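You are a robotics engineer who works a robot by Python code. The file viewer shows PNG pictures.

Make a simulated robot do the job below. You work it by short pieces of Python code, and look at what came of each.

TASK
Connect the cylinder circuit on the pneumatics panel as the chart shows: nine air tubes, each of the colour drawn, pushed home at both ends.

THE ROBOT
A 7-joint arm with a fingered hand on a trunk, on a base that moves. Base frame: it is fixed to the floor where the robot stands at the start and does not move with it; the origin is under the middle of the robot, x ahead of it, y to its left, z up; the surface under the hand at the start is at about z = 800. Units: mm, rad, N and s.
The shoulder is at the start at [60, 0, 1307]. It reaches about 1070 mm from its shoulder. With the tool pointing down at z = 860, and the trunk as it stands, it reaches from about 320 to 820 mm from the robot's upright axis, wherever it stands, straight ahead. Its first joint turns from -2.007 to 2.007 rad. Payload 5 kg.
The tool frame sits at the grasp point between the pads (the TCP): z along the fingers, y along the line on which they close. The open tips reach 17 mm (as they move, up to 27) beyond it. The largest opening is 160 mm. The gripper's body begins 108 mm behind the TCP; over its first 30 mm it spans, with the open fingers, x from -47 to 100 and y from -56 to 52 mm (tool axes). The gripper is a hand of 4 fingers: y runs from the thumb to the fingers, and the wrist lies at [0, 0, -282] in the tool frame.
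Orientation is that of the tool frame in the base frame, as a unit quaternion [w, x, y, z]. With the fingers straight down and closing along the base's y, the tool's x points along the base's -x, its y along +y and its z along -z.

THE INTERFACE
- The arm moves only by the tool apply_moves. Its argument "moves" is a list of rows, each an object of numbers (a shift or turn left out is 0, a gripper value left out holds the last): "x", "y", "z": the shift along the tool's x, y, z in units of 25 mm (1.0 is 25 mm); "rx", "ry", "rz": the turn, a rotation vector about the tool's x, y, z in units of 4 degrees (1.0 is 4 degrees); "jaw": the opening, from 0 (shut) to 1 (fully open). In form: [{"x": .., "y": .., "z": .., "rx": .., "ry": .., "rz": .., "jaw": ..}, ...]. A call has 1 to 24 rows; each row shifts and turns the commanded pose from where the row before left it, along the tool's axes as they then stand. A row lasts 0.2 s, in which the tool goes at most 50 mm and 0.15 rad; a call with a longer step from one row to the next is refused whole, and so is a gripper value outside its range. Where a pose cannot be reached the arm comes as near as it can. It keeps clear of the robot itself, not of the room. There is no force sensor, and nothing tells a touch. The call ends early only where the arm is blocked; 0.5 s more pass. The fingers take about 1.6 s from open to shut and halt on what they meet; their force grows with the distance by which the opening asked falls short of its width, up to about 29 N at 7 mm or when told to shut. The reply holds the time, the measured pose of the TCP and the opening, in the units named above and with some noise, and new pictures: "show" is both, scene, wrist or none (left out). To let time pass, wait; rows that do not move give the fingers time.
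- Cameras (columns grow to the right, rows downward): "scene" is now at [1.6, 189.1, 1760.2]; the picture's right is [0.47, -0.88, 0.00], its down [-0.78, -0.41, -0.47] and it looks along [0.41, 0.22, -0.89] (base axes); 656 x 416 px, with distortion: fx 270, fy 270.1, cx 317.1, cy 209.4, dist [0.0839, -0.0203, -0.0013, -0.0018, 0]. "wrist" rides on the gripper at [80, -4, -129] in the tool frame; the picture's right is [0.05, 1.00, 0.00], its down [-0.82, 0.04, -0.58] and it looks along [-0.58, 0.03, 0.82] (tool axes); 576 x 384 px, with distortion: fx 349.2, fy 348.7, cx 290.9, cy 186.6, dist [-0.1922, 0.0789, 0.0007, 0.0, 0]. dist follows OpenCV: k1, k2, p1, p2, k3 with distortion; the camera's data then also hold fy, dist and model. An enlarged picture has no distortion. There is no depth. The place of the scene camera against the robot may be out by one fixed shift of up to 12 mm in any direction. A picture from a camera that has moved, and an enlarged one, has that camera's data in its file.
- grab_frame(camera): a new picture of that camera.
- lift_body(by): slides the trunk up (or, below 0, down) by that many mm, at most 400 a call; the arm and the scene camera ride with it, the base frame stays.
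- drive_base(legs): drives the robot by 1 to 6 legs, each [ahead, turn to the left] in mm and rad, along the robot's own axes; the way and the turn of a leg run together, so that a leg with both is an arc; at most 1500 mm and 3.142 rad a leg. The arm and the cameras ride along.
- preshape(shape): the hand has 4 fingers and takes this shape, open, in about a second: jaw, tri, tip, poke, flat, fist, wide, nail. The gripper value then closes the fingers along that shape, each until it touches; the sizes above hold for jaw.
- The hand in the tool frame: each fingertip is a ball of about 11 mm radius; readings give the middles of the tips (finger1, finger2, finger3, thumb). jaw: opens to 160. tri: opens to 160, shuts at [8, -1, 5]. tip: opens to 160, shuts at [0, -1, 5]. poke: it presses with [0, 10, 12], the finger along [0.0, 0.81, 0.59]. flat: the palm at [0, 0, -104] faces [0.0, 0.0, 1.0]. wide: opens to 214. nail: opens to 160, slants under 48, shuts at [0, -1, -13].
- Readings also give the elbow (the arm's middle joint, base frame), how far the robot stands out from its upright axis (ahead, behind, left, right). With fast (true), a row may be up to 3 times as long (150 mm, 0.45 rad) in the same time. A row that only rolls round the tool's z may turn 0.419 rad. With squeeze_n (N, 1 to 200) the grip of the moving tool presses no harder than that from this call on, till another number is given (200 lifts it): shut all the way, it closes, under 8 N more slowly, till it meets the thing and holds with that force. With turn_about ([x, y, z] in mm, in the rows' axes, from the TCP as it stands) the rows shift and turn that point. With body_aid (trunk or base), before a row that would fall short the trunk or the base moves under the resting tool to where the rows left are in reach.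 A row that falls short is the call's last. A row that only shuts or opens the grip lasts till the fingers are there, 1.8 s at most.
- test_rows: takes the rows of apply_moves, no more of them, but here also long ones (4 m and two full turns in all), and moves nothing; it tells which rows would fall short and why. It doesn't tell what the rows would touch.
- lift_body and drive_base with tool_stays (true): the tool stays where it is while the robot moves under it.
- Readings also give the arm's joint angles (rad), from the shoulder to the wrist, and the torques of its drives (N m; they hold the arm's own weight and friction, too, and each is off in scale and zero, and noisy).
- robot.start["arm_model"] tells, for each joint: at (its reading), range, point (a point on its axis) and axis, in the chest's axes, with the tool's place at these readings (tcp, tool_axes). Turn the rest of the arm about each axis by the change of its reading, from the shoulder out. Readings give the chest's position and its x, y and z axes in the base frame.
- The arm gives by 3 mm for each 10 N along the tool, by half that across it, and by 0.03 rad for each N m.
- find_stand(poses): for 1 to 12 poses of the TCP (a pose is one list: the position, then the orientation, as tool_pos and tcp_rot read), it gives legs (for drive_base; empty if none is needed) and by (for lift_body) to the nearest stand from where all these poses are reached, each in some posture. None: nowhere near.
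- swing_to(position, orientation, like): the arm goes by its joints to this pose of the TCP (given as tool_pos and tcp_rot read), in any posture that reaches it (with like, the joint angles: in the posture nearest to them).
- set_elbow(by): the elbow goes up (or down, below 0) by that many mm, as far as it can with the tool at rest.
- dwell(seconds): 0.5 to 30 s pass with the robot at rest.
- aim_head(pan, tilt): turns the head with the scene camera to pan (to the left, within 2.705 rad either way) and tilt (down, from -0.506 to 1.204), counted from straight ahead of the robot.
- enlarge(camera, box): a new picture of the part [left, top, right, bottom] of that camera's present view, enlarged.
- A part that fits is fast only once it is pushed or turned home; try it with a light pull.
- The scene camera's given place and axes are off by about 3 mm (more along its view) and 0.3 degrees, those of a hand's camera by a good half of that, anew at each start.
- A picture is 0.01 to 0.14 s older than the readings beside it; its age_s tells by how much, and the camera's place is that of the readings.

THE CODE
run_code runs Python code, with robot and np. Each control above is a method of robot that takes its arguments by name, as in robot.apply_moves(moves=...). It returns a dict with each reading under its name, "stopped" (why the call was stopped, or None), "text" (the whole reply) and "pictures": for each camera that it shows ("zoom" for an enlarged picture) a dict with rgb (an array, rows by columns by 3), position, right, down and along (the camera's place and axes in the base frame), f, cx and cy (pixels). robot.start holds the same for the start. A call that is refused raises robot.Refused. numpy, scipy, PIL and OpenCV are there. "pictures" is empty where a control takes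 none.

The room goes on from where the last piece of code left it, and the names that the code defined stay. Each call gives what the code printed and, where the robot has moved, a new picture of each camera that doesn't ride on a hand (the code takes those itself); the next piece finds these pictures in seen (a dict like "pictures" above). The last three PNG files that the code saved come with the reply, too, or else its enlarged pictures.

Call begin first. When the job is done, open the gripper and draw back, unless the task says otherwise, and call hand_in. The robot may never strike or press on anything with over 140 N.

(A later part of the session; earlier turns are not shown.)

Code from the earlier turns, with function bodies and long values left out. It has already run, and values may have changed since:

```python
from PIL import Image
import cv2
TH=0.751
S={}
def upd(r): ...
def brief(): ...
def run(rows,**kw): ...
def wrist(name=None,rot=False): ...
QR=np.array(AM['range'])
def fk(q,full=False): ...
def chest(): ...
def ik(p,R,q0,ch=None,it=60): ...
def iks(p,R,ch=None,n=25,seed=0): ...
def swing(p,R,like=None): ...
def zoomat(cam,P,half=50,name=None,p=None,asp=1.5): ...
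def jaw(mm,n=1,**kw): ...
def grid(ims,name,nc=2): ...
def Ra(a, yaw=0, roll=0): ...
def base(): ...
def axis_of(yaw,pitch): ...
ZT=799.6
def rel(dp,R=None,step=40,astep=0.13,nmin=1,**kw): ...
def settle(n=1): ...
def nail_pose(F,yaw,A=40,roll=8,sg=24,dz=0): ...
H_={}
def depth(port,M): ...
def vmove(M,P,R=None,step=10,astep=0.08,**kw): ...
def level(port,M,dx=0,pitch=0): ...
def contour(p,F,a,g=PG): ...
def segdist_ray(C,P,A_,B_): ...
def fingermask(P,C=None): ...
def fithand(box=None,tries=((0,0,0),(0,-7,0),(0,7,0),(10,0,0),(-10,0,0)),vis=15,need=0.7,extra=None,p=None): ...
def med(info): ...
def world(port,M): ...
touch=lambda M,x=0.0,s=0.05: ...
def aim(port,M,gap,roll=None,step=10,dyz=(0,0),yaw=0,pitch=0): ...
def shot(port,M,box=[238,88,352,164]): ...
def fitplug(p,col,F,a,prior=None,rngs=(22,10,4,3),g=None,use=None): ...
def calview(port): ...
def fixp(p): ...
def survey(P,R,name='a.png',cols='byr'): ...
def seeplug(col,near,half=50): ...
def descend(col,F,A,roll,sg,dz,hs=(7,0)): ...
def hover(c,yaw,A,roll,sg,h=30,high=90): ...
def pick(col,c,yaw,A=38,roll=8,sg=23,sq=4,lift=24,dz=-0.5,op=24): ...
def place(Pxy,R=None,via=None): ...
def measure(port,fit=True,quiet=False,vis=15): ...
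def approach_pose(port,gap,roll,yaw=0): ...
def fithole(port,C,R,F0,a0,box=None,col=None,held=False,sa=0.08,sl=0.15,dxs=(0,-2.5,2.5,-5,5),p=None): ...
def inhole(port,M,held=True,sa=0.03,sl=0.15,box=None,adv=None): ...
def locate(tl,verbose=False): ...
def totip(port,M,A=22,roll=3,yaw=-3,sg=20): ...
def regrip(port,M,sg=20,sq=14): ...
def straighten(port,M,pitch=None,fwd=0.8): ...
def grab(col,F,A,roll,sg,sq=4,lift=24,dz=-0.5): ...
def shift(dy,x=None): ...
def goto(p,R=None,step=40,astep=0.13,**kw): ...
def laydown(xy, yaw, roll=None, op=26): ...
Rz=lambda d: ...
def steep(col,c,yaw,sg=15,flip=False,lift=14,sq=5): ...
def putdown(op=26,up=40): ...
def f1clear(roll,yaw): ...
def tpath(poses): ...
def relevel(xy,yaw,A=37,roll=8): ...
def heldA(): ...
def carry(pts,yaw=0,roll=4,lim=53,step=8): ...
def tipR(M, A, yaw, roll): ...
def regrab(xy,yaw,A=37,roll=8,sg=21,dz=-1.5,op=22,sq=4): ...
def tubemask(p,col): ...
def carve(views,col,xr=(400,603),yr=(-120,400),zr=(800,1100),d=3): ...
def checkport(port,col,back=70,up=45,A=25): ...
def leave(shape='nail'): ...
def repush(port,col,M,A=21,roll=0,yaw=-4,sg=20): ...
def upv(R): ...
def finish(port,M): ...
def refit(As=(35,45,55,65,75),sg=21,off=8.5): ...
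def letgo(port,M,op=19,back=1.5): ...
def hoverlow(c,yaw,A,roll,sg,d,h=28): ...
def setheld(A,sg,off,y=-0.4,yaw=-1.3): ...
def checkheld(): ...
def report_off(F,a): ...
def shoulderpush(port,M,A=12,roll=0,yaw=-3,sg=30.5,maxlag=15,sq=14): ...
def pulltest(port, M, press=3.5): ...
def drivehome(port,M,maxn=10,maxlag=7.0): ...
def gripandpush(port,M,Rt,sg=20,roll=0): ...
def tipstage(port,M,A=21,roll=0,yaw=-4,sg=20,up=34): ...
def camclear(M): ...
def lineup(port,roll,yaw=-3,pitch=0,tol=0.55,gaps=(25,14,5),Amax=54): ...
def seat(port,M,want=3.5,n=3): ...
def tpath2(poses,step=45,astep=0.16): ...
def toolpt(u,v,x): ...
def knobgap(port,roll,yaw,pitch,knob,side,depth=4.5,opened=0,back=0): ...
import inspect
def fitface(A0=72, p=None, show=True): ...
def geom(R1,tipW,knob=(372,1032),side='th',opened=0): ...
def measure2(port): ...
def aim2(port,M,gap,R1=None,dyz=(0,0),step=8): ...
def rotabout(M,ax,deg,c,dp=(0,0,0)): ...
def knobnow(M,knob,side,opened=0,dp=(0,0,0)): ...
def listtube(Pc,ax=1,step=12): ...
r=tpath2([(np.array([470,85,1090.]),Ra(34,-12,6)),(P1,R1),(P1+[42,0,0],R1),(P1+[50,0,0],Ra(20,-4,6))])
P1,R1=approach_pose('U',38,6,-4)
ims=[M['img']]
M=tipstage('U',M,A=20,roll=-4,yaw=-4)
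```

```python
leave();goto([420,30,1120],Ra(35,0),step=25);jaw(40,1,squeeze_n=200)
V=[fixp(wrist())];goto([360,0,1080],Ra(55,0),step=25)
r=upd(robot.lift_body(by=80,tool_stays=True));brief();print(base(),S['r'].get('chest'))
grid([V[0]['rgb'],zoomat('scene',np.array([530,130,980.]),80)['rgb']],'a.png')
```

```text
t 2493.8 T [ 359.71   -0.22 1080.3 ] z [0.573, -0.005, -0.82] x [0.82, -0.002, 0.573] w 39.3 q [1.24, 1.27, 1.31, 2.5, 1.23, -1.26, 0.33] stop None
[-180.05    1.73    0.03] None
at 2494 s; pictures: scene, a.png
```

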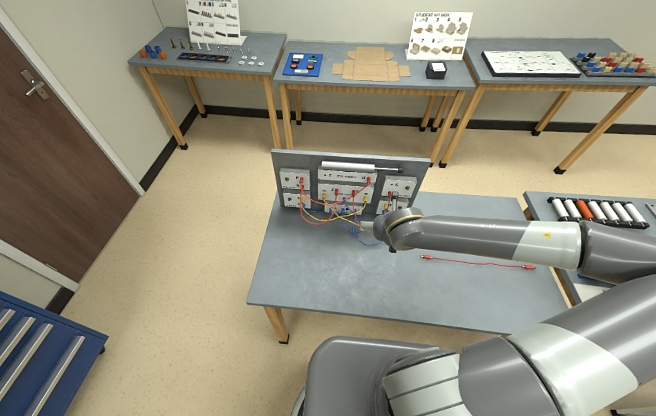

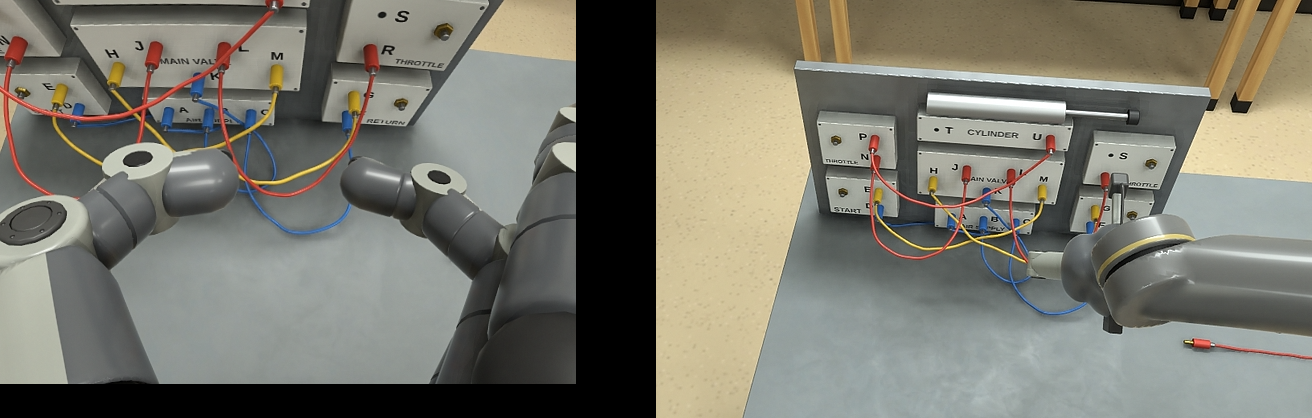

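```python
def elb():
    e=np.array(S['r']['elbow']);c,s_=np.cos(TH),np.sin(TH);return np.round([c*e[0]+s_*e[1],-s_*e[0]+c*e[1],e[2]])
print(elb());r=upd(robot.set_elbow(by=120));print(elb());brief()
shift(-250,x=-168);brief();print(elb())
```

```text
[  47. -332. 1463.]
[  63. -257. 1585.]
t 2495.2 T [ 359.18    0.83 1081.9 ] z [0.574, -0.002, -0.819] x [0.819, -0.003, 0.574] w 39.3 q [1.09, 0.91, 1.12, 2.5, 1.07, -0.91, 0.53] stop None
base [-179.25    1.12] 1.585 None
base [-175.87 -249.37] 1.581 None
base [-181.3  -250.05] 0.006 None
base [-164.3  -252.51] 0.005 None
t 2506.7 T [ 372.78 -262.75 1082.8 ] z [0.573, -0.015, -0.82] x [0.819, -0.017, 0.573] w 39.3 q [1.09, 0.91, 1.12, 2.5, 1.07, -0.91, 0.53] stop None
[  72. -509. 1586.]
at 2507 s; pictures: scene
```

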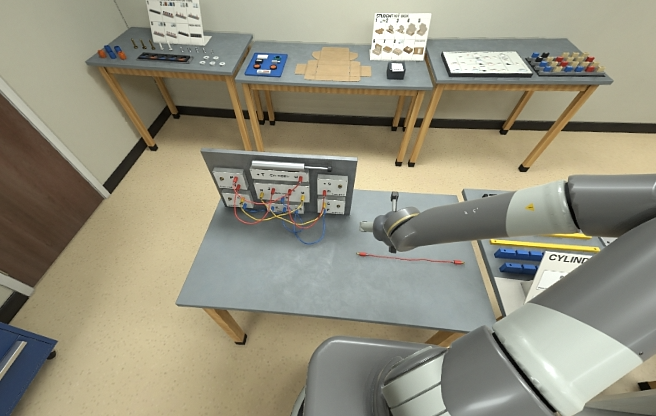

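```python
out=survey(np.array([375,-245,990.]),Ra(62,0),'a.png','r')
c=[o_ for o_ in out if abs(o_[1][1]+226)<40][0];print(c)
F=np.array([c[1][0],c[1][1],ZT+7])+13*axis_of(np.radians(88),0);Pg,Rg=nail_pose(F,88,35,8,22)
r=tpath2([(Pg+[0,0,90],Rg),(Pg,Rg),(np.array([370,-120,850.]),Ra(30,55,6)),(np.array([350,0,880.]),Ra(25,20,4))],step=60,astep=0.2)
```

```text
t 2508.0 T [ 378.22 -245.94  987.2 ] z [0.467, -0.0, -0.884] x [0.884, 0.002, 0.467] w 39.3 q [0.91, 1.11, 0.94, 2.36, 1.06, -0.94, 0.49] stop None
r [ 426.74 -227.91] 89
('r', array([ 426.74, -227.91,  806.6 ]), 89)
18 every row is in reach
at 2508 s; pictures: scene, a.png
```

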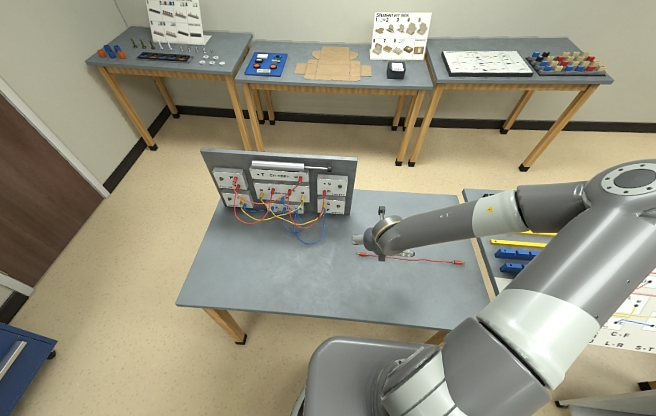

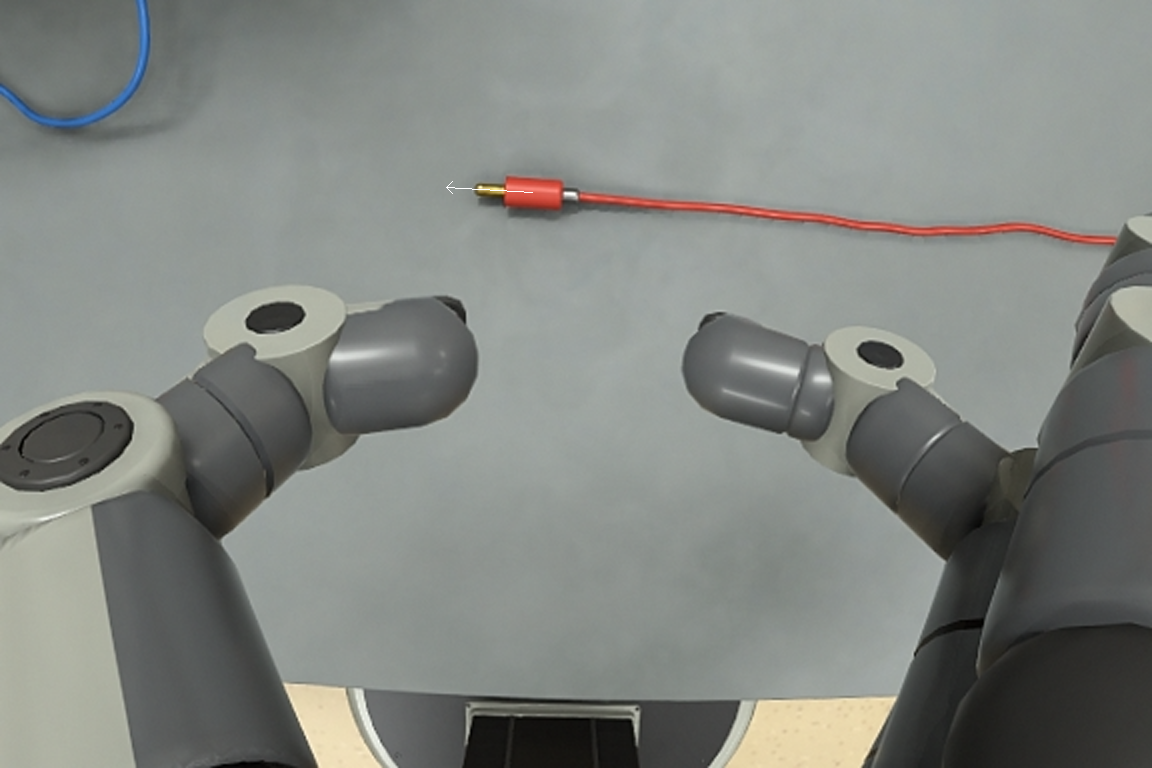

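```python
jaw(22,1,squeeze_n=200);F=hover(c[1],88.5,35,8,22);print(elb())
ims=grab('r',F,35,8,22,lift=12,dz=-1.5)
run([dict(jaw=0),dict(x=0)],squeeze_n=8);checkheld();run([dict(jaw=0),dict(x=0)],squeeze_n=12);checkheld()
grid(ims+[wrist()['rgb']],'a.png');brief()
path=[(np.array([385,-130,850.]),Ra(28,65,6)),(np.array([365,-20,870.]),Ra(22,40,4)),(np.array([365,105,900.]),Ra(18,20,4)),(np.array([380,60,990.]),Ra(16,10,4)),(np.array([450,-30,1035.]),Ra(16,0,8)),(np.array([545,-50,1030.]),Ra(18,-3,10))]
r=tpath2(path)
```

```text
[ 136. -544. 1277.]
  plug [ 428.44 -214.92  807.11] 88.2 88 move [  2.31   0.36 -23.08]
  plug [ 428.06 -214.78  807.43] 88.4 75 move [-1.69  0.72 -7.16]
  left over [ 0.34 -0.68 -2.62] 82
  held {'A': 38.7, 'yaw': -2.1, 'sg': 20.9, 'off': 7.0, 'y': -0.0} (53, 54) w 5.9
  held {'A': 38.9, 'yaw': -1.1, 'sg': 21.0, 'off': 7.1, 'y': -0.2} (50, 50) w 4.9
  held {'A': 39.0, 'yaw': -1.2, 'sg': 21.0, 'off': 7.1, 'y': -0.2} (50, 50) w 5.0
t 2520.6 T [ 430.17 -225.9   818.7 ] z [0.117, 0.815, -0.567] x [-0.101, 0.578, 0.81] w 5.0 q [0.96, 1.76, 0.78, 1.32, -0.34, 0.88, -0.99] stop None
18 every row is in reach
at 2521 s; pictures: scene, a.png
```

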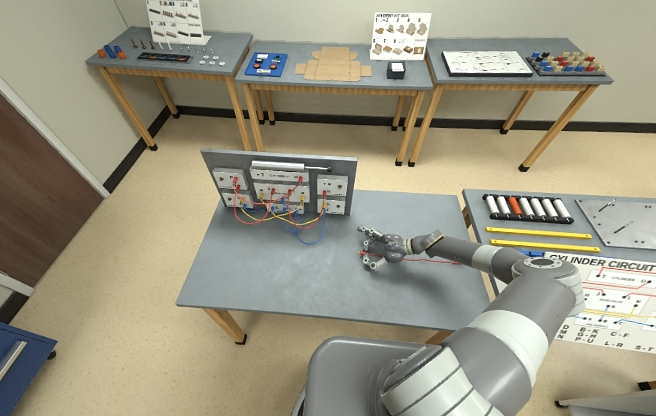

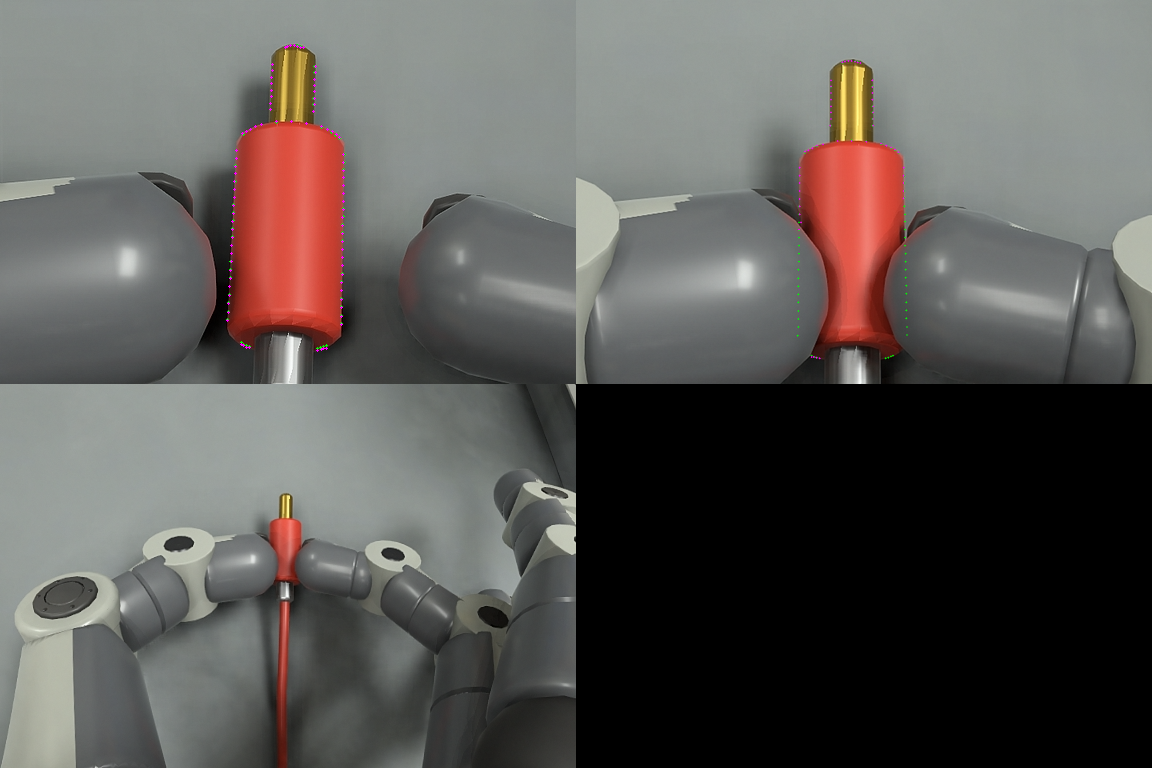

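```python
ims=[]
for P,R in path[:3]:
    goto(P,R,step=14,astep=0.07);print(P,np.round(S['r']['joint angles'],2),end='');checkheld();ims.append(wrist()['rgb'])
    if heldA()>50: break
sc=robot.grab_frame(camera='scene')['pictures']['scene']['rgb'];grid(ims+[sc],'a.png');brief()
r=tpath2(path[3:])
```

```text
[ 385. -130.  850.] [ 1.22  1.87  0.82  1.82 -0.1   0.22 -0.78]  held {'A': 40.6, 'yaw': -1.9, 'sg': 21.1, 'off': 7.8, 'y': -0.2} (51, 51) w 4.2
[365. -20. 870.] [ 0.21  1.6   0.3   2.02  2.04  1.6  -2.69]  held {'A': 43.2, 'yaw': -2.1, 'sg': 20.8, 'off': 8.2, 'y': -0.4} (50, 50) w 4.2
[365. 105. 900.] [-0.2   1.62  0.54  1.93  2.51  2.01 -2.87]  held {'A': 45.7, 'yaw': -1.1, 'sg': 20.4, 'off': 8.3, 'y': -0.5} (49, 49) w 4.7
t 2531.8 T [362.78 103.9  900.4 ] z [0.898, 0.312, -0.311] x [0.268, 0.173, 0.948] w 4.7 q [-0.2, 1.62, 0.54, 1.93, 2.51, 2.01, -2.87] stop None
9 every row is in reach
at 2532 s; pictures: scene, a.png
```

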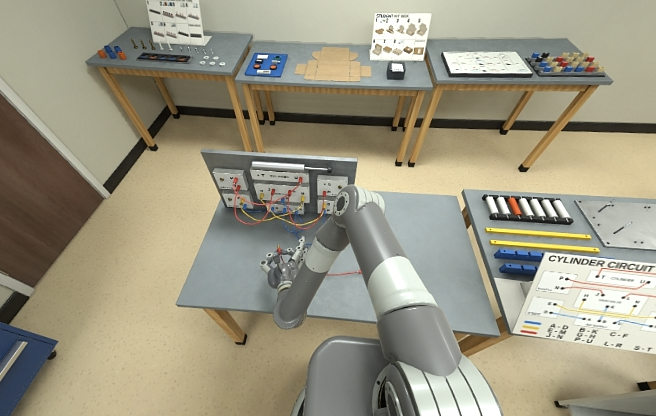

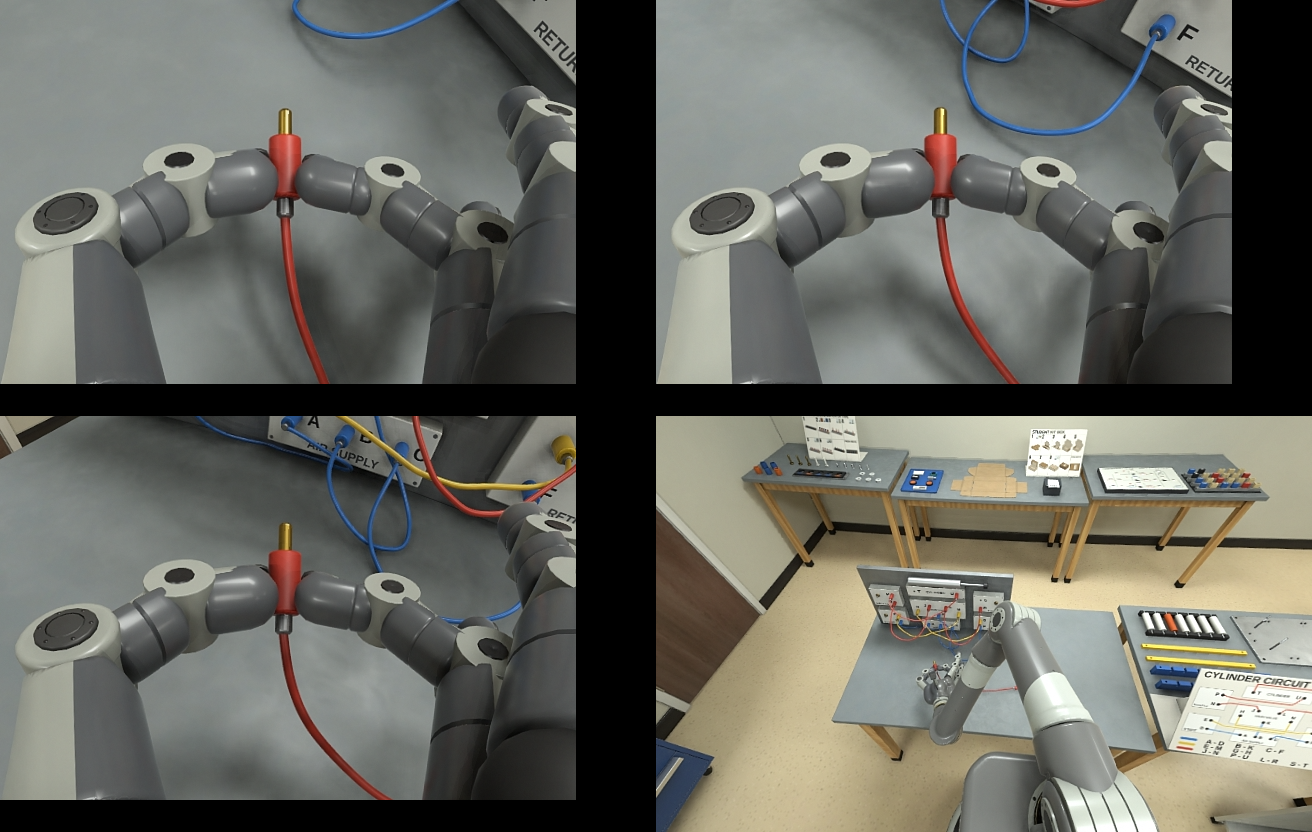

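```python
print(QR.T)
r=tpath2([(np.array([378,110,840.]),Ra(42,20,8)),(np.array([378,110,806.]),Ra(42,20,8))]);assert 'would fall short' not in r
laydown((378,112),20,op=26);rel([-10,0,90],step=20);brief();print(elb())
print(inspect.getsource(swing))
for q,el,m in sorted(iks(np.array([360,-60,1020.]),Ra(60,0),n=30),key=lambda t:-t[2])[:8]: print(np.round(q,2),np.round(el),round(m,2))
```

```text
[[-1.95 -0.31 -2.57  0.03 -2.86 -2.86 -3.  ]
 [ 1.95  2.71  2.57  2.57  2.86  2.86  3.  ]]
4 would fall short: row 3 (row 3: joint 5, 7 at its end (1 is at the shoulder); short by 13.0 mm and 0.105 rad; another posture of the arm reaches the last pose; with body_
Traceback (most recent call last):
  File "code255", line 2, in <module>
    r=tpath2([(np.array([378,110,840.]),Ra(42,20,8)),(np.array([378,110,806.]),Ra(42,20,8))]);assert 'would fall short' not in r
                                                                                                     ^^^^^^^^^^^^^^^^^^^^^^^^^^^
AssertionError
at 2532 s; pictures: scene
```

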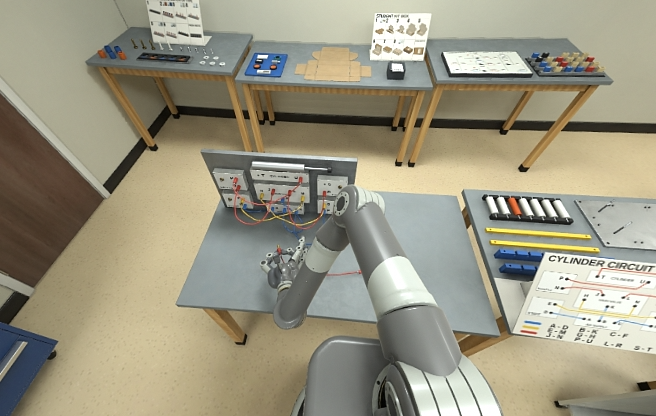

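```python
for xy in ((378,110),(385,70)):
  for L,yw in((32,20),(36,0),(36,-15),(36,45),(28,30),(42,-20)):
    print(xy,L,yw,end=' ');r=tpath2([(np.array([xy[0],xy[1],840.]),Ra(L,yw,8)),(np.array([xy[0],xy[1],806.]),Ra(L,yw,8))])
```

```text
(378, 110) 32 20 3 every row is in reach
(378, 110) 36 0 5 would fall short: row 4 (row 4: joint 5, 7 at its end (1 is at the shoulder); short by 15.0 mm and 0.14 rad; another posture of the arm reaches the last pose; with body_a
(378, 110) 36 -15 6 would fall short: row 4, 5 (row 4: joint 5, 7 at its end (1 is at the shoulder); short by 12.0 mm and 0.157 rad; another posture of the arm reaches the last pose; with bo
(378, 110) 36 45 5 every row is in reach
(378, 110) 28 30 3 every row is in reach
(378, 110) 42 -20 7 would fall short: row 4, 5, 6 (row 4: joint 5, 7 at its end (1 is at the shoulder); short by 10.0 mm and 0.14 rad; another posture of the arm reaches the last pose; with
(385, 70) 32 20 3 every row is in reach
(385, 70) 36 0 5 would fall short: row 4 (row 4: joint 5, 7 at its end (1 is at the shoulder); short by 14.0 mm and 0.105 rad; another posture of the arm reaches the last pose; with body_
(385, 70) 36 -15 6 would fall short: row 4, 5 (row 4: joint 5, 7 at its end (1 is at the shoulder); short by 9.0 mm and 0.105 rad; another posture of the arm reaches the last pose; with bod
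(385, 70) 36 45 5 every row is in reach
(385, 70) 28 30 3 every row is in reach
(385, 70) 42 -20 7 would fall short: row 4, 5, 6 (row 4: joint 5, 7 at its end (1 is at the shoulder); short by 7.0 mm and 0.105 rad; another posture of the arm reaches the last pose; with
at 2532 s; pictures: scene
```

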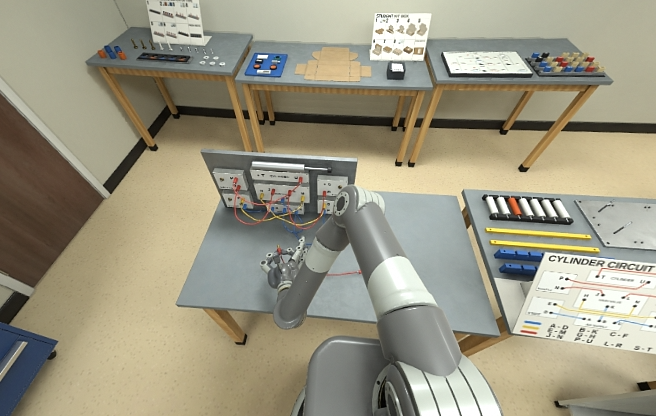

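```python
R=Ra(30,20,13);low=min((R@np.array([x_,y_,-0.7]))[2] for x_ in(-5,5) for y_ in(-12,12))
r=tpath2([(np.array([378,112,840.]),R),(np.array([378,112,ZT-low+5]),R)]);assert 'would fall short' not in r
goto([378,112,ZT-low+28],R,step=12,astep=0.07);run([dict(jaw=0),dict(x=0)],squeeze_n=4);rel([0,0,ZT-low+7-S['p'][2]],step=5);settle();jaw(26,2,squeeze_n=200)
rel([0,0,30],step=10);im=wrist()['rgb'];goto([345,60,960],Ra(25,25,4),step=20);brief();print(elb())
for q,el,m in sorted(iks(np.array([350,-20,1020.]),Ra(58,0),n=30),key=lambda t:-t[2])[:10]: print(np.round(q,2),np.round(el),round(m,2))
Image.fromarray(im).save('a.png')
```

```text
3 every row is in reach
t 2541.6 T [346.17  58.26 961.1 ] z [0.836, 0.351, -0.421] x [0.359, 0.228, 0.905] w 26.2 q [-0.07, 1.4, 0.54, 2.23, 2.58, 1.88, -2.81] stop None
[ 281. -198. 1398.]
[-0.    0.85  0.68  2.29  1.28 -0.95  1.12] [ 206. -222. 1598.] 0.28
[-0.14  0.78  0.53  2.29  1.23 -0.83  1.17] [ 186. -186. 1617.] 0.28
[ 0.27  1.09  0.97  2.29  1.35 -1.28  1.01] [ 246. -308. 1525.] 0.28
[-0.12  0.79  0.55  2.29  1.24 -0.85  1.16] [ 190. -192. 1614.] 0.28
[ 0.3   1.14  1.02  2.29  1.36 -1.34  1.  ] [ 251. -322. 1509.] 0.28
[ 0.14  0.95  0.83  2.29  1.32 -1.1   1.06] [ 228. -264. 1569.] 0.28
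[ 0.43  1.37  1.17  2.29  1.39 -1.61  0.94] [ 260. -373. 1427.] 0.28
[ 0.55  1.75  1.35  2.29  1.41 -2.01  0.86] [ 241. -412. 1286.] 0.28
[-0.71  0.69 -0.08  2.29  0.93 -0.46  1.52] [ 106.  -70. 1639.] 0.28
[-1.12  0.77 -0.51  2.29  0.29 -0.29  2.25] [  40.    7. 1619.] 0.28
at 2542 s; pictures: scene, a.png
```

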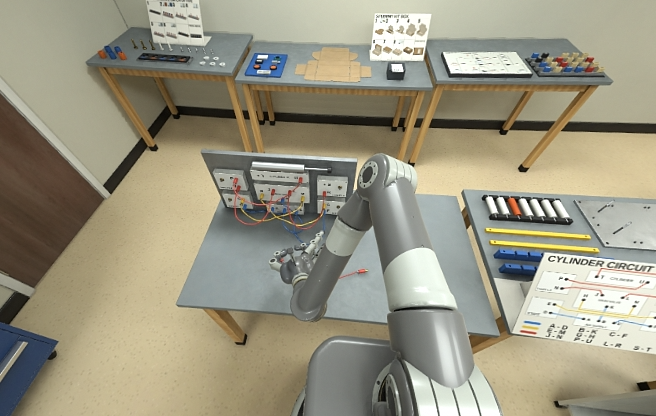

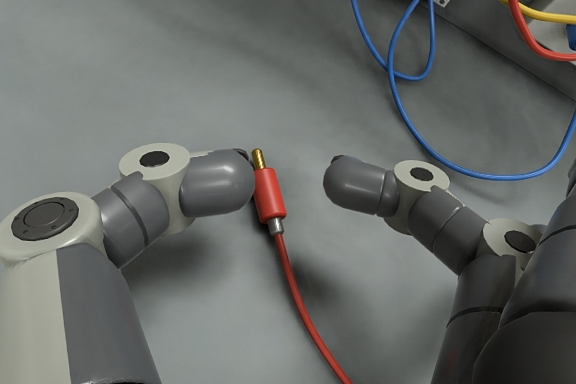

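```python
r=tpath2([(np.array([310,40,1090.]),Ra(28,30,0))]);assert 'would fall short' not in r
goto([310,40,1090],Ra(28,30,0),step=25);brief()
try:
    r=swing(np.array([320,0,1080.]),Ra(58,0),like=[0.35,1.05,1.05,2.35,1.35,-1.3,1.0]);brief();print(elb())
except robot.Refused as e: print('refused',e)
```

```text
4 would fall short: row 4 (row 4: joint 4 at its end (1 is at the shoulder); short by 5.0 mm and 0.0 rad; the last pose is in reach with the trunk moved by -300.0 mm; with
Traceback (most recent call last):
  File "code258", line 1, in <module>
    r=tpath2([(np.array([310,40,1090.]),Ra(28,30,0))]);assert 'would fall short' not in r
                                                              ^^^^^^^^^^^^^^^^^^^^^^^^^^^
AssertionError
at 2542 s; pictures: scene
```

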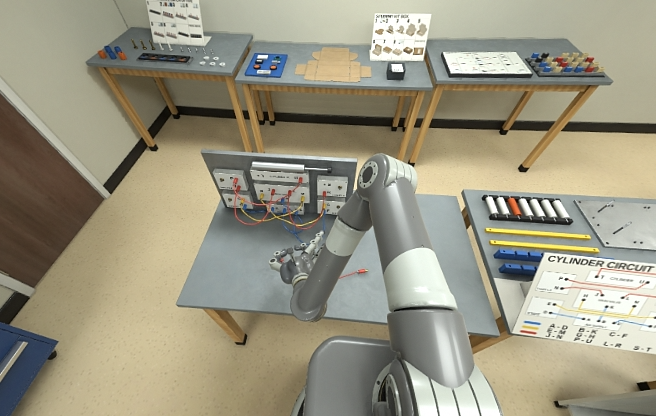

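```python
r=tpath2([(np.array([315,100,1050.]),Ra(30,35,0))]);assert 'would fall short' not in r
goto([315,100,1050],Ra(30,35,0),step=25);brief()
cp,cR=chest();q0=np.array(S['r']['joint angles'])
sol=iks(np.array([320,60,1050.]),Ra(58,0),n=30);q1=min(sol,key=lambda t:np.linalg.norm(t[0]-np.array([0.1,1.15,0.9,2.3,1.4,-1.3,1.0])))[0];print(np.round(q1,2))
for s_ in np.linspace(0,1,9):
    o_=fk(q0+(q1-q0)*s_);print(round(s_,2),np.round(cR@o_[0]+cp),np.round(cR@o_[1][:,2],2))
```

```text
3 every row is in reach
t 2543.0 T [ 312.6  100.4 1046.9] z [0.705, 0.499, -0.505] x [0.411, 0.293, 0.863] w 26.2 q [0.02, 1.12, 0.7, 2.42, 2.8, 1.52, -2.71] stop None
[ 0.07  1.05  1.04  2.21  1.57 -1.36  1.06]
0.0 [ 314.   99. 1045.] [ 0.71  0.5  -0.5 ]
0.12 [ 244.  187. 1059.] [ 0.43  0.76 -0.49]
0.25 [ 160.  229. 1066.] [ 0.1   0.86 -0.5 ]
0.38 [  88.  226. 1057.] [-0.18  0.8  -0.57]
0.5 [  51.  190. 1033.] [-0.34  0.63 -0.7 ]
0.62 [  61.  141. 1003.] [-0.33  0.41 -0.85]
0.75 [120.  95. 985.] [-0.14  0.21 -0.97]
0.88 [214.  67. 996.] [ 0.17  0.06 -0.98]
1.0 [ 320.   60. 1050.] [ 0.53 -0.   -0.85]
at 2543 s; pictures: scene
```

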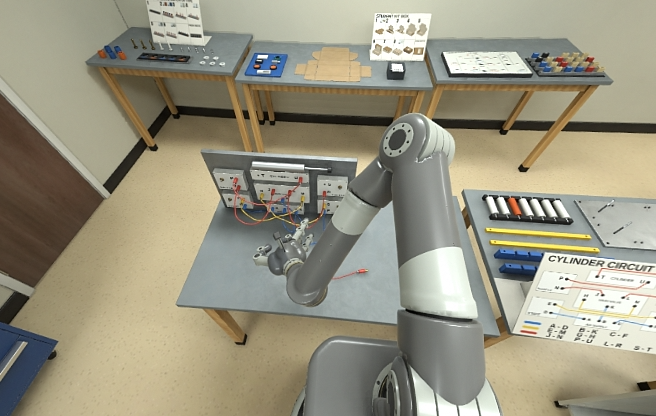

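```python
for s_ in (0.35,0.68,1.0):
    q=q0+(q1-q0)*s_;o_=fk(q);cp,cR=chest()
    r=swing(cR@o_[0]+cp,cR@o_[1],like=q);brief()
print(elb())
out=survey(np.array([340,40,1000.]),Ra(64,0),'b.png','r')
out2=survey(np.array([330,-150,1000.]),Ra(64,0),'a.png','r')
```

```text
t 2545.8 T [ 100.85  229.38 1060.  ] z [-0.125, 0.828, -0.547] x [0.832, 0.388, 0.397] w 26.2 q [0.0, 1.06, 0.78, 2.35, 2.3, 0.55, -1.32] stop None
t 2548.3 T [ 80.36 119.65 991.6 ] z [-0.263, 0.318, -0.911] x [0.857, 0.51, -0.069] w 26.2 q [0.05, 1.07, 0.92, 2.28, 1.95, -0.43, -0.14] stop None
t 2550.8 T [ 319.58   59.96 1051.1 ] z [0.529, -0.001, -0.849] x [0.849, -0.003, 0.529] w 26.2 q [0.06, 1.03, 1.03, 2.21, 1.57, -1.34, 1.06] stop None
[ 240. -235. 1548.]
t 2551.8 T [ 339.8    39.85 1001.5 ] z [0.439, 0.004, -0.899] x [0.899, 0.003, 0.439] w 26.2 q [0.14, 1.14, 0.99, 2.14, 1.51, -1.24, 0.9] stop None
r [381.43 115.29] 38
r [ 354.71 -223.76] -79
t 2553.6 T [ 329.55 -151.67  999.6 ] z [0.439, -0.001, -0.898] x [0.898, 0.002, 0.439] w 26.3 q [0.63, 1.05, 0.94, 2.44, 1.18, -1.07, 0.78] stop None
r [382.17 115.95] 42
r [ 354.05 -222.29] -78
at 2554 s; pictures: scene, b.png, a.png
```

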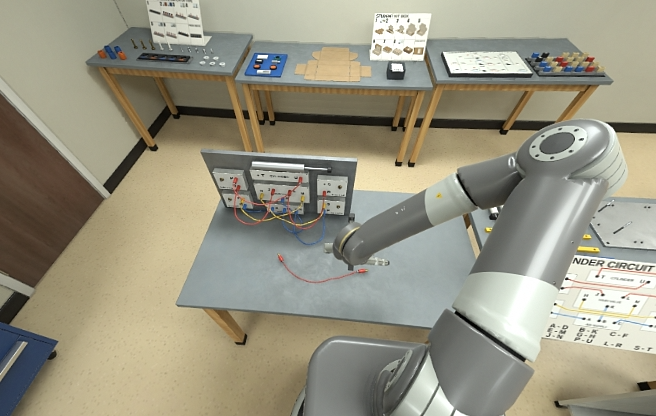

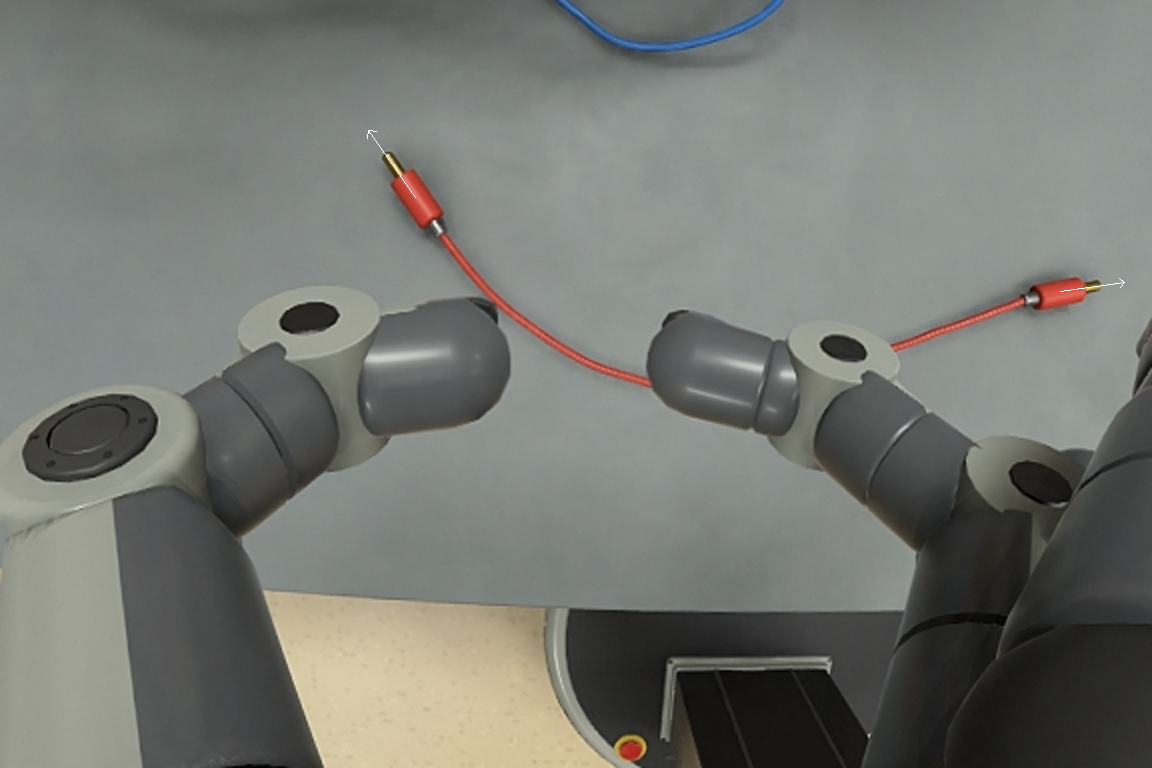

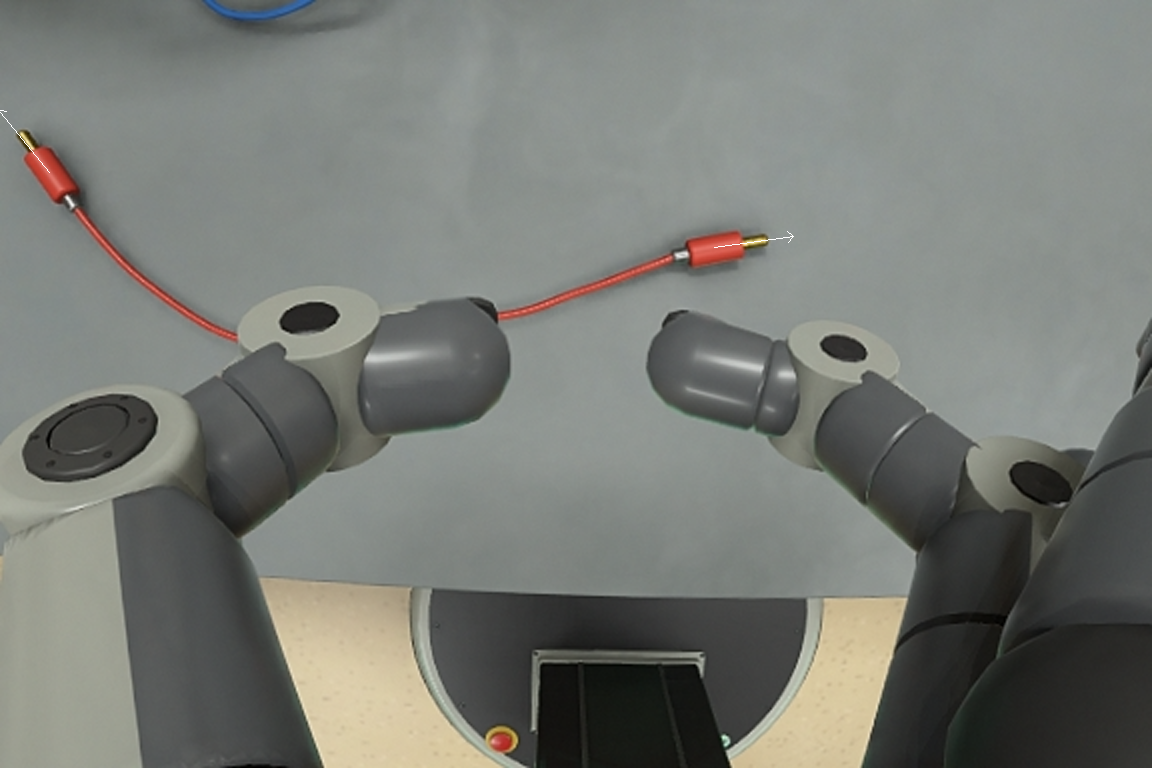

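```python
cb=np.array([354.3,-223.,ZT+7]);F=cb+13*axis_of(np.radians(-78.5),0);Pg,Rg=nail_pose(F,-78.5,45,8,20)
r=tpath2([(Pg+[0,0,90],Rg),(Pg,Rg),(np.array([440,-180,815.]),Ra(45,-58,8))],step=60,astep=0.2);assert 'would fall short' not in r
jaw(24,1,squeeze_n=200);F=hover(cb,-78.5,45,8,20);ims=grab('r',F,45,8,20,lift=10,dz=-1.0);run([dict(jaw=0),dict(x=0)],squeeze_n=7)
goto([440,-180,S['p'][2]],Ra(45,-56,8),step=12,astep=0.08);checkheld();run([dict(jaw=0),dict(x=0)],squeeze_n=4);putdown(op=26,up=40)
im=wrist()['rgb'];goto([380,-130,960],Ra(50,-30,4),step=25)
out=survey(np.array([340,0,1000.]),Ra(64,0),'a.png','r')
```

```text
11 every row is in reach
  plug [ 355.06 -234.39  807.33] -76.3 88 move [ -2.04   1.89 -22.33]
  plug [ 355.56 -235.86  807.81] -76.1 83 move [-0.28  0.6  -6.35]
  left over [-0.3  -0.45 -1.8 ] 88
  held {'A': 47.5, 'yaw': -2.0, 'sg': 20.8, 'off': 7.4, 'y': -0.3} (53, 57) w 5.8
  held {'A': 48.1, 'yaw': -2.0, 'sg': 20.8, 'off': 7.3, 'y': -0.3} (53, 57) w 5.8
t 2575.5 T [340.97  -2.56 998.  ] z [0.438, 0.0, -0.899] x [0.899, -0.005, 0.438] w 26.2 q [0.2, 1.04, 0.94, 2.22, 1.46, -1.12, 0.89] stop None
r [ 442.94 -180.48] -54
r [345.16 161.68] 38
at 2576 s; pictures: scene, a.png
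```

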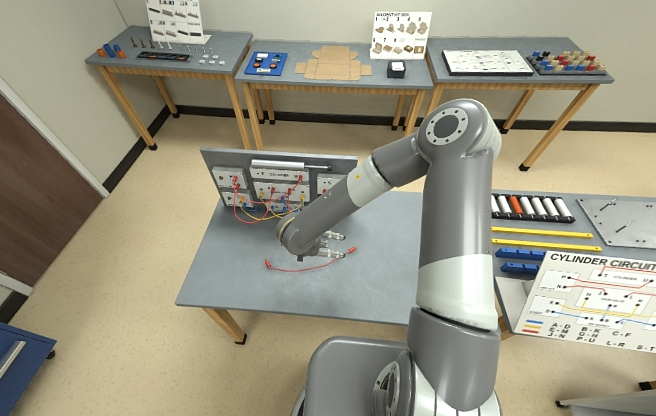

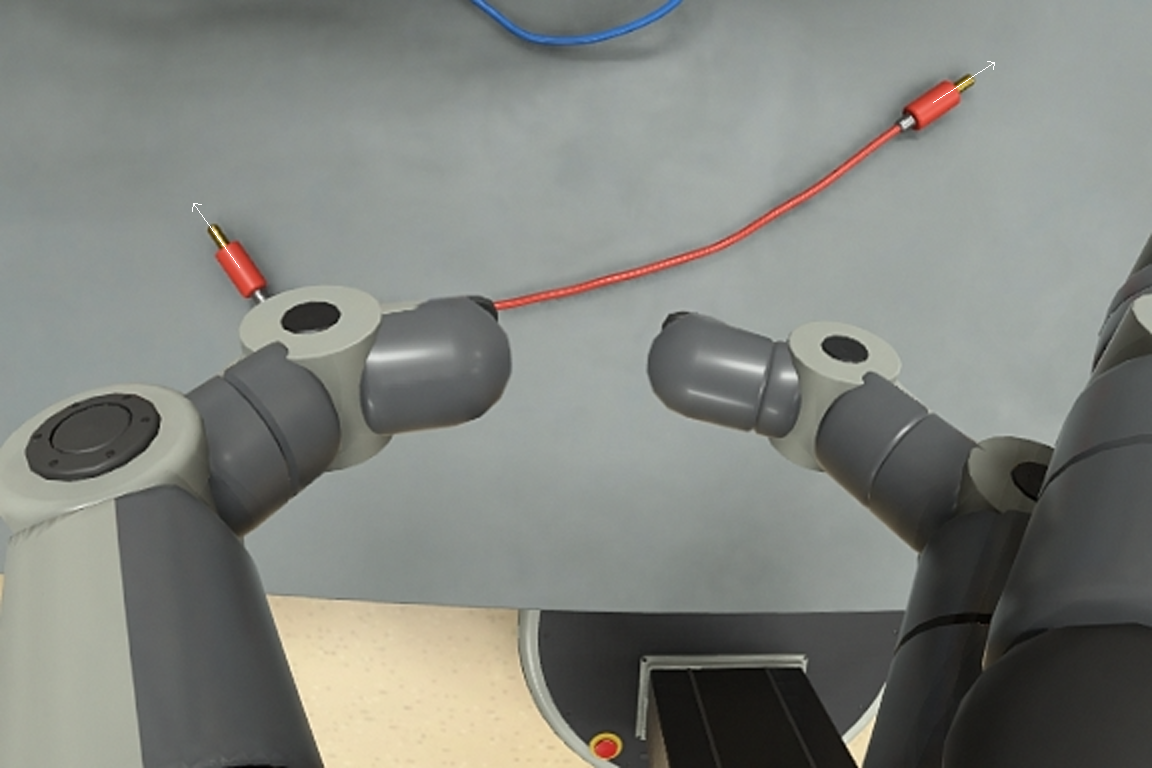

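```python
r=upd(robot.set_elbow(by=-130));print(elb());brief()
ca=np.array([345.2,161.7,ZT+7]);F=ca+13*axis_of(np.radians(38),0);Pg,Rg=nail_pose(F,38,35,9,22)
path=[(np.array([372,105,900.]),Ra(22,22,6)),(np.array([405,35,995.]),Ra(18,8,6)),(np.array([480,-35,1030.]),Ra(18,-2,8)),(np.array([545,-50,1030.]),Ra(20,-3,10))]
r=tpath2([(Pg+[0,0,90],Rg),(Pg,Rg)]+path,step=60,astep=0.2)
# follow the path with my own IK to see the wrist
q=np.array(S['r']['joint angles']);ch=chest()
for P,R in [(Pg+[0,0,90],Rg),(Pg,Rg)]+path:
    q,e=ik(P,R,q,ch);print(np.round(q,2),round(e,4))
```

```text
[ 265. -361. 1416.]
t 2577.1 T [340.43  -3.28 998.4 ] z [0.438, 0.0, -0.899] x [0.899, -0.005, 0.438] w 26.2 q [0.4, 1.38, 1.19, 2.22, 1.5, -1.54, 0.85] stop None
16 every row is in reach
[ 0.07  1.65  0.83  2.    0.48 -1.46  0.75] 0.0
[ 0.01  1.81  0.74  1.79  0.33 -1.39  0.81] 0.0
[ 0.21  1.88  0.83  1.97  0.34 -1.83  0.98] 0.0
[ 0.39  1.9   0.99  2.13  0.5  -2.14  0.97] 0.0
[ 0.49  1.83  1.09  2.08  0.62 -2.12  0.91] 0.0
[ 0.46  1.73  1.1   1.94  0.65 -1.91  0.82] 0.0
at 2577 s; pictures: scene
```

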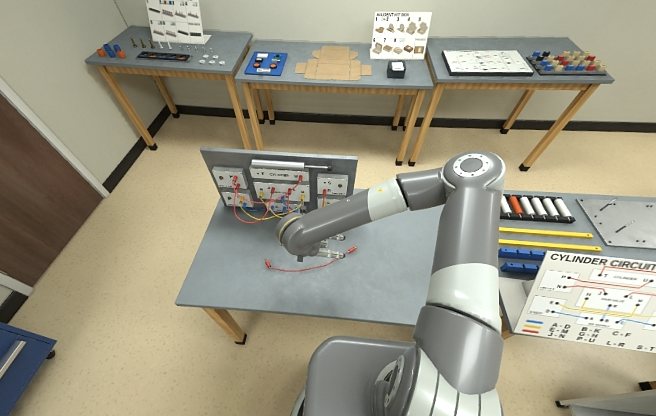

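```python
jaw(22,1,squeeze_n=200);F=hover(ca,38,35,9,22)
ims=grab('r',F,35,9,22,lift=12,dz=-1.5)
run([dict(jaw=0),dict(x=0)],squeeze_n=8);checkheld();run([dict(jaw=0),dict(x=0)],squeeze_n=12);checkheld()
grid(ims+[wrist()['rgb']],'a.png');brief()
```

```text
plug [355.98 166.63 807.08] 36.5 88 move [ -1.86  -3.39 -23.14]
  plug [355.09 165.57 807.74] 36.6 85 move [ 0.95  0.12 -6.5 ]
  left over [-0.11 -0.19 -3.  ] 80
  held {'A': 34.2, 'yaw': -1.7, 'sg': 21.1, 'off': 6.1, 'y': -0.3} (51, 52) w 6.5
  held {'A': 34.3, 'yaw': -1.1, 'sg': 21.0, 'off': 6.0, 'y': -0.3} (51, 52) w 6.0
  held {'A': 34.4, 'yaw': -1.0, 'sg': 21.1, 'off': 6.1, 'y': -0.2} (51, 51) w 5.3
t 2588.5 T [347.93 159.21 818.6 ] z [0.717, 0.409, -0.564] x [0.381, 0.447, 0.81] w 5.3 q [0.02, 1.81, 0.76, 1.82, 0.37, -1.44, 0.8] stop None
at 2589 s; pictures: scene, a.png
```

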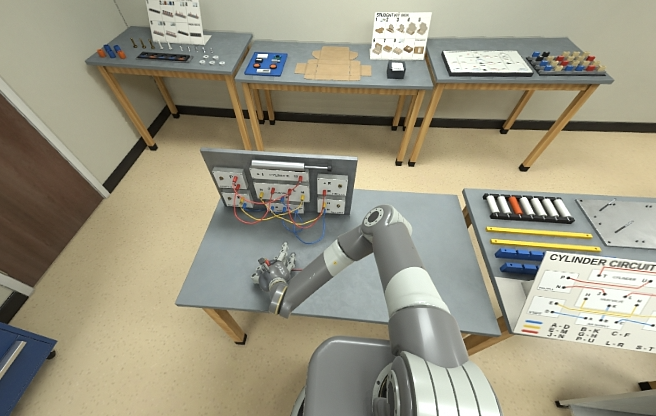

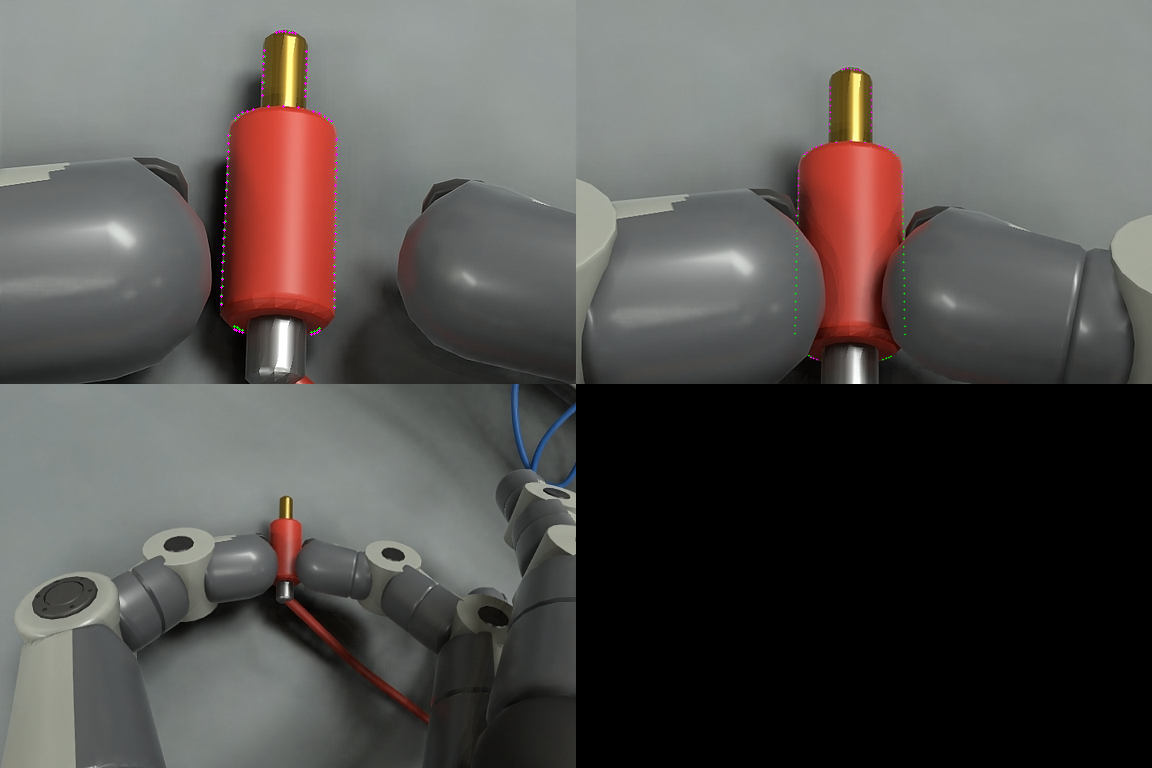

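```python
ims=[]
for P,R in path[:3]:
    goto(P,R,step=16,astep=0.08);print(P,end='');checkheld();ims.append(wrist()['rgb'])
    if heldA()>52: break
for ro,yw,pt in((8,-4,5),(12,-4,5),(12,-4,10)): print(ro,yw,pt,f1clear(ro,yw),knobgap('S',ro,yw,pt,(-110,1032),'f2',opened=6))
grid(ims+[zoomat('scene',np.array([470,-110,900.]),70)['rgb']],'a.png');brief()
```

```text
[372. 105. 900.]  held {'A': 35.0, 'yaw': -1.0, 'sg': 21.4, 'off': 6.6, 'y': -0.0} (51, 51) w 4.8
[405.  35. 995.]  held {'A': 35.3, 'yaw': -1.1, 'sg': 21.3, 'off': 6.3, 'y': -0.0} (51, 51) w 4.8
[ 480.  -35. 1030.]  held {'A': 35.1, 'yaw': -1.1, 'sg': 21.3, 'off': 6.3, 'y': -0.0} (44, 51) w 4.8
8 -4 5 {'f1': array([ -1.8, -93.5,  35.3]), 'f3': array([-47.8, -97.2, -13.5]), 'cam': np.float64(-51.1)} 17.2
12 -4 5 {'f1': array([ -1.6, -90.8,  41.8]), 'f3': array([-47.8, -97.9,  -6.5]), 'cam': np.float64(-50.4)} 19.1
12 -4 10 {'f1': array([ -1.6, -90.8,  41.8]), 'f3': array([-47.8, -97.9,  -6.5]), 'cam': np.float64(-50.4)} 18.2
t 2596.5 T [ 478.39  -35.89 1032.2 ] z [0.95, -0.076, -0.304] x [0.311, 0.122, 0.943] w 4.8 q [0.5, 1.87, 1.1, 2.09, 0.59, -2.13, 0.88] stop None
at 2598 s; pictures: scene, a.png
```

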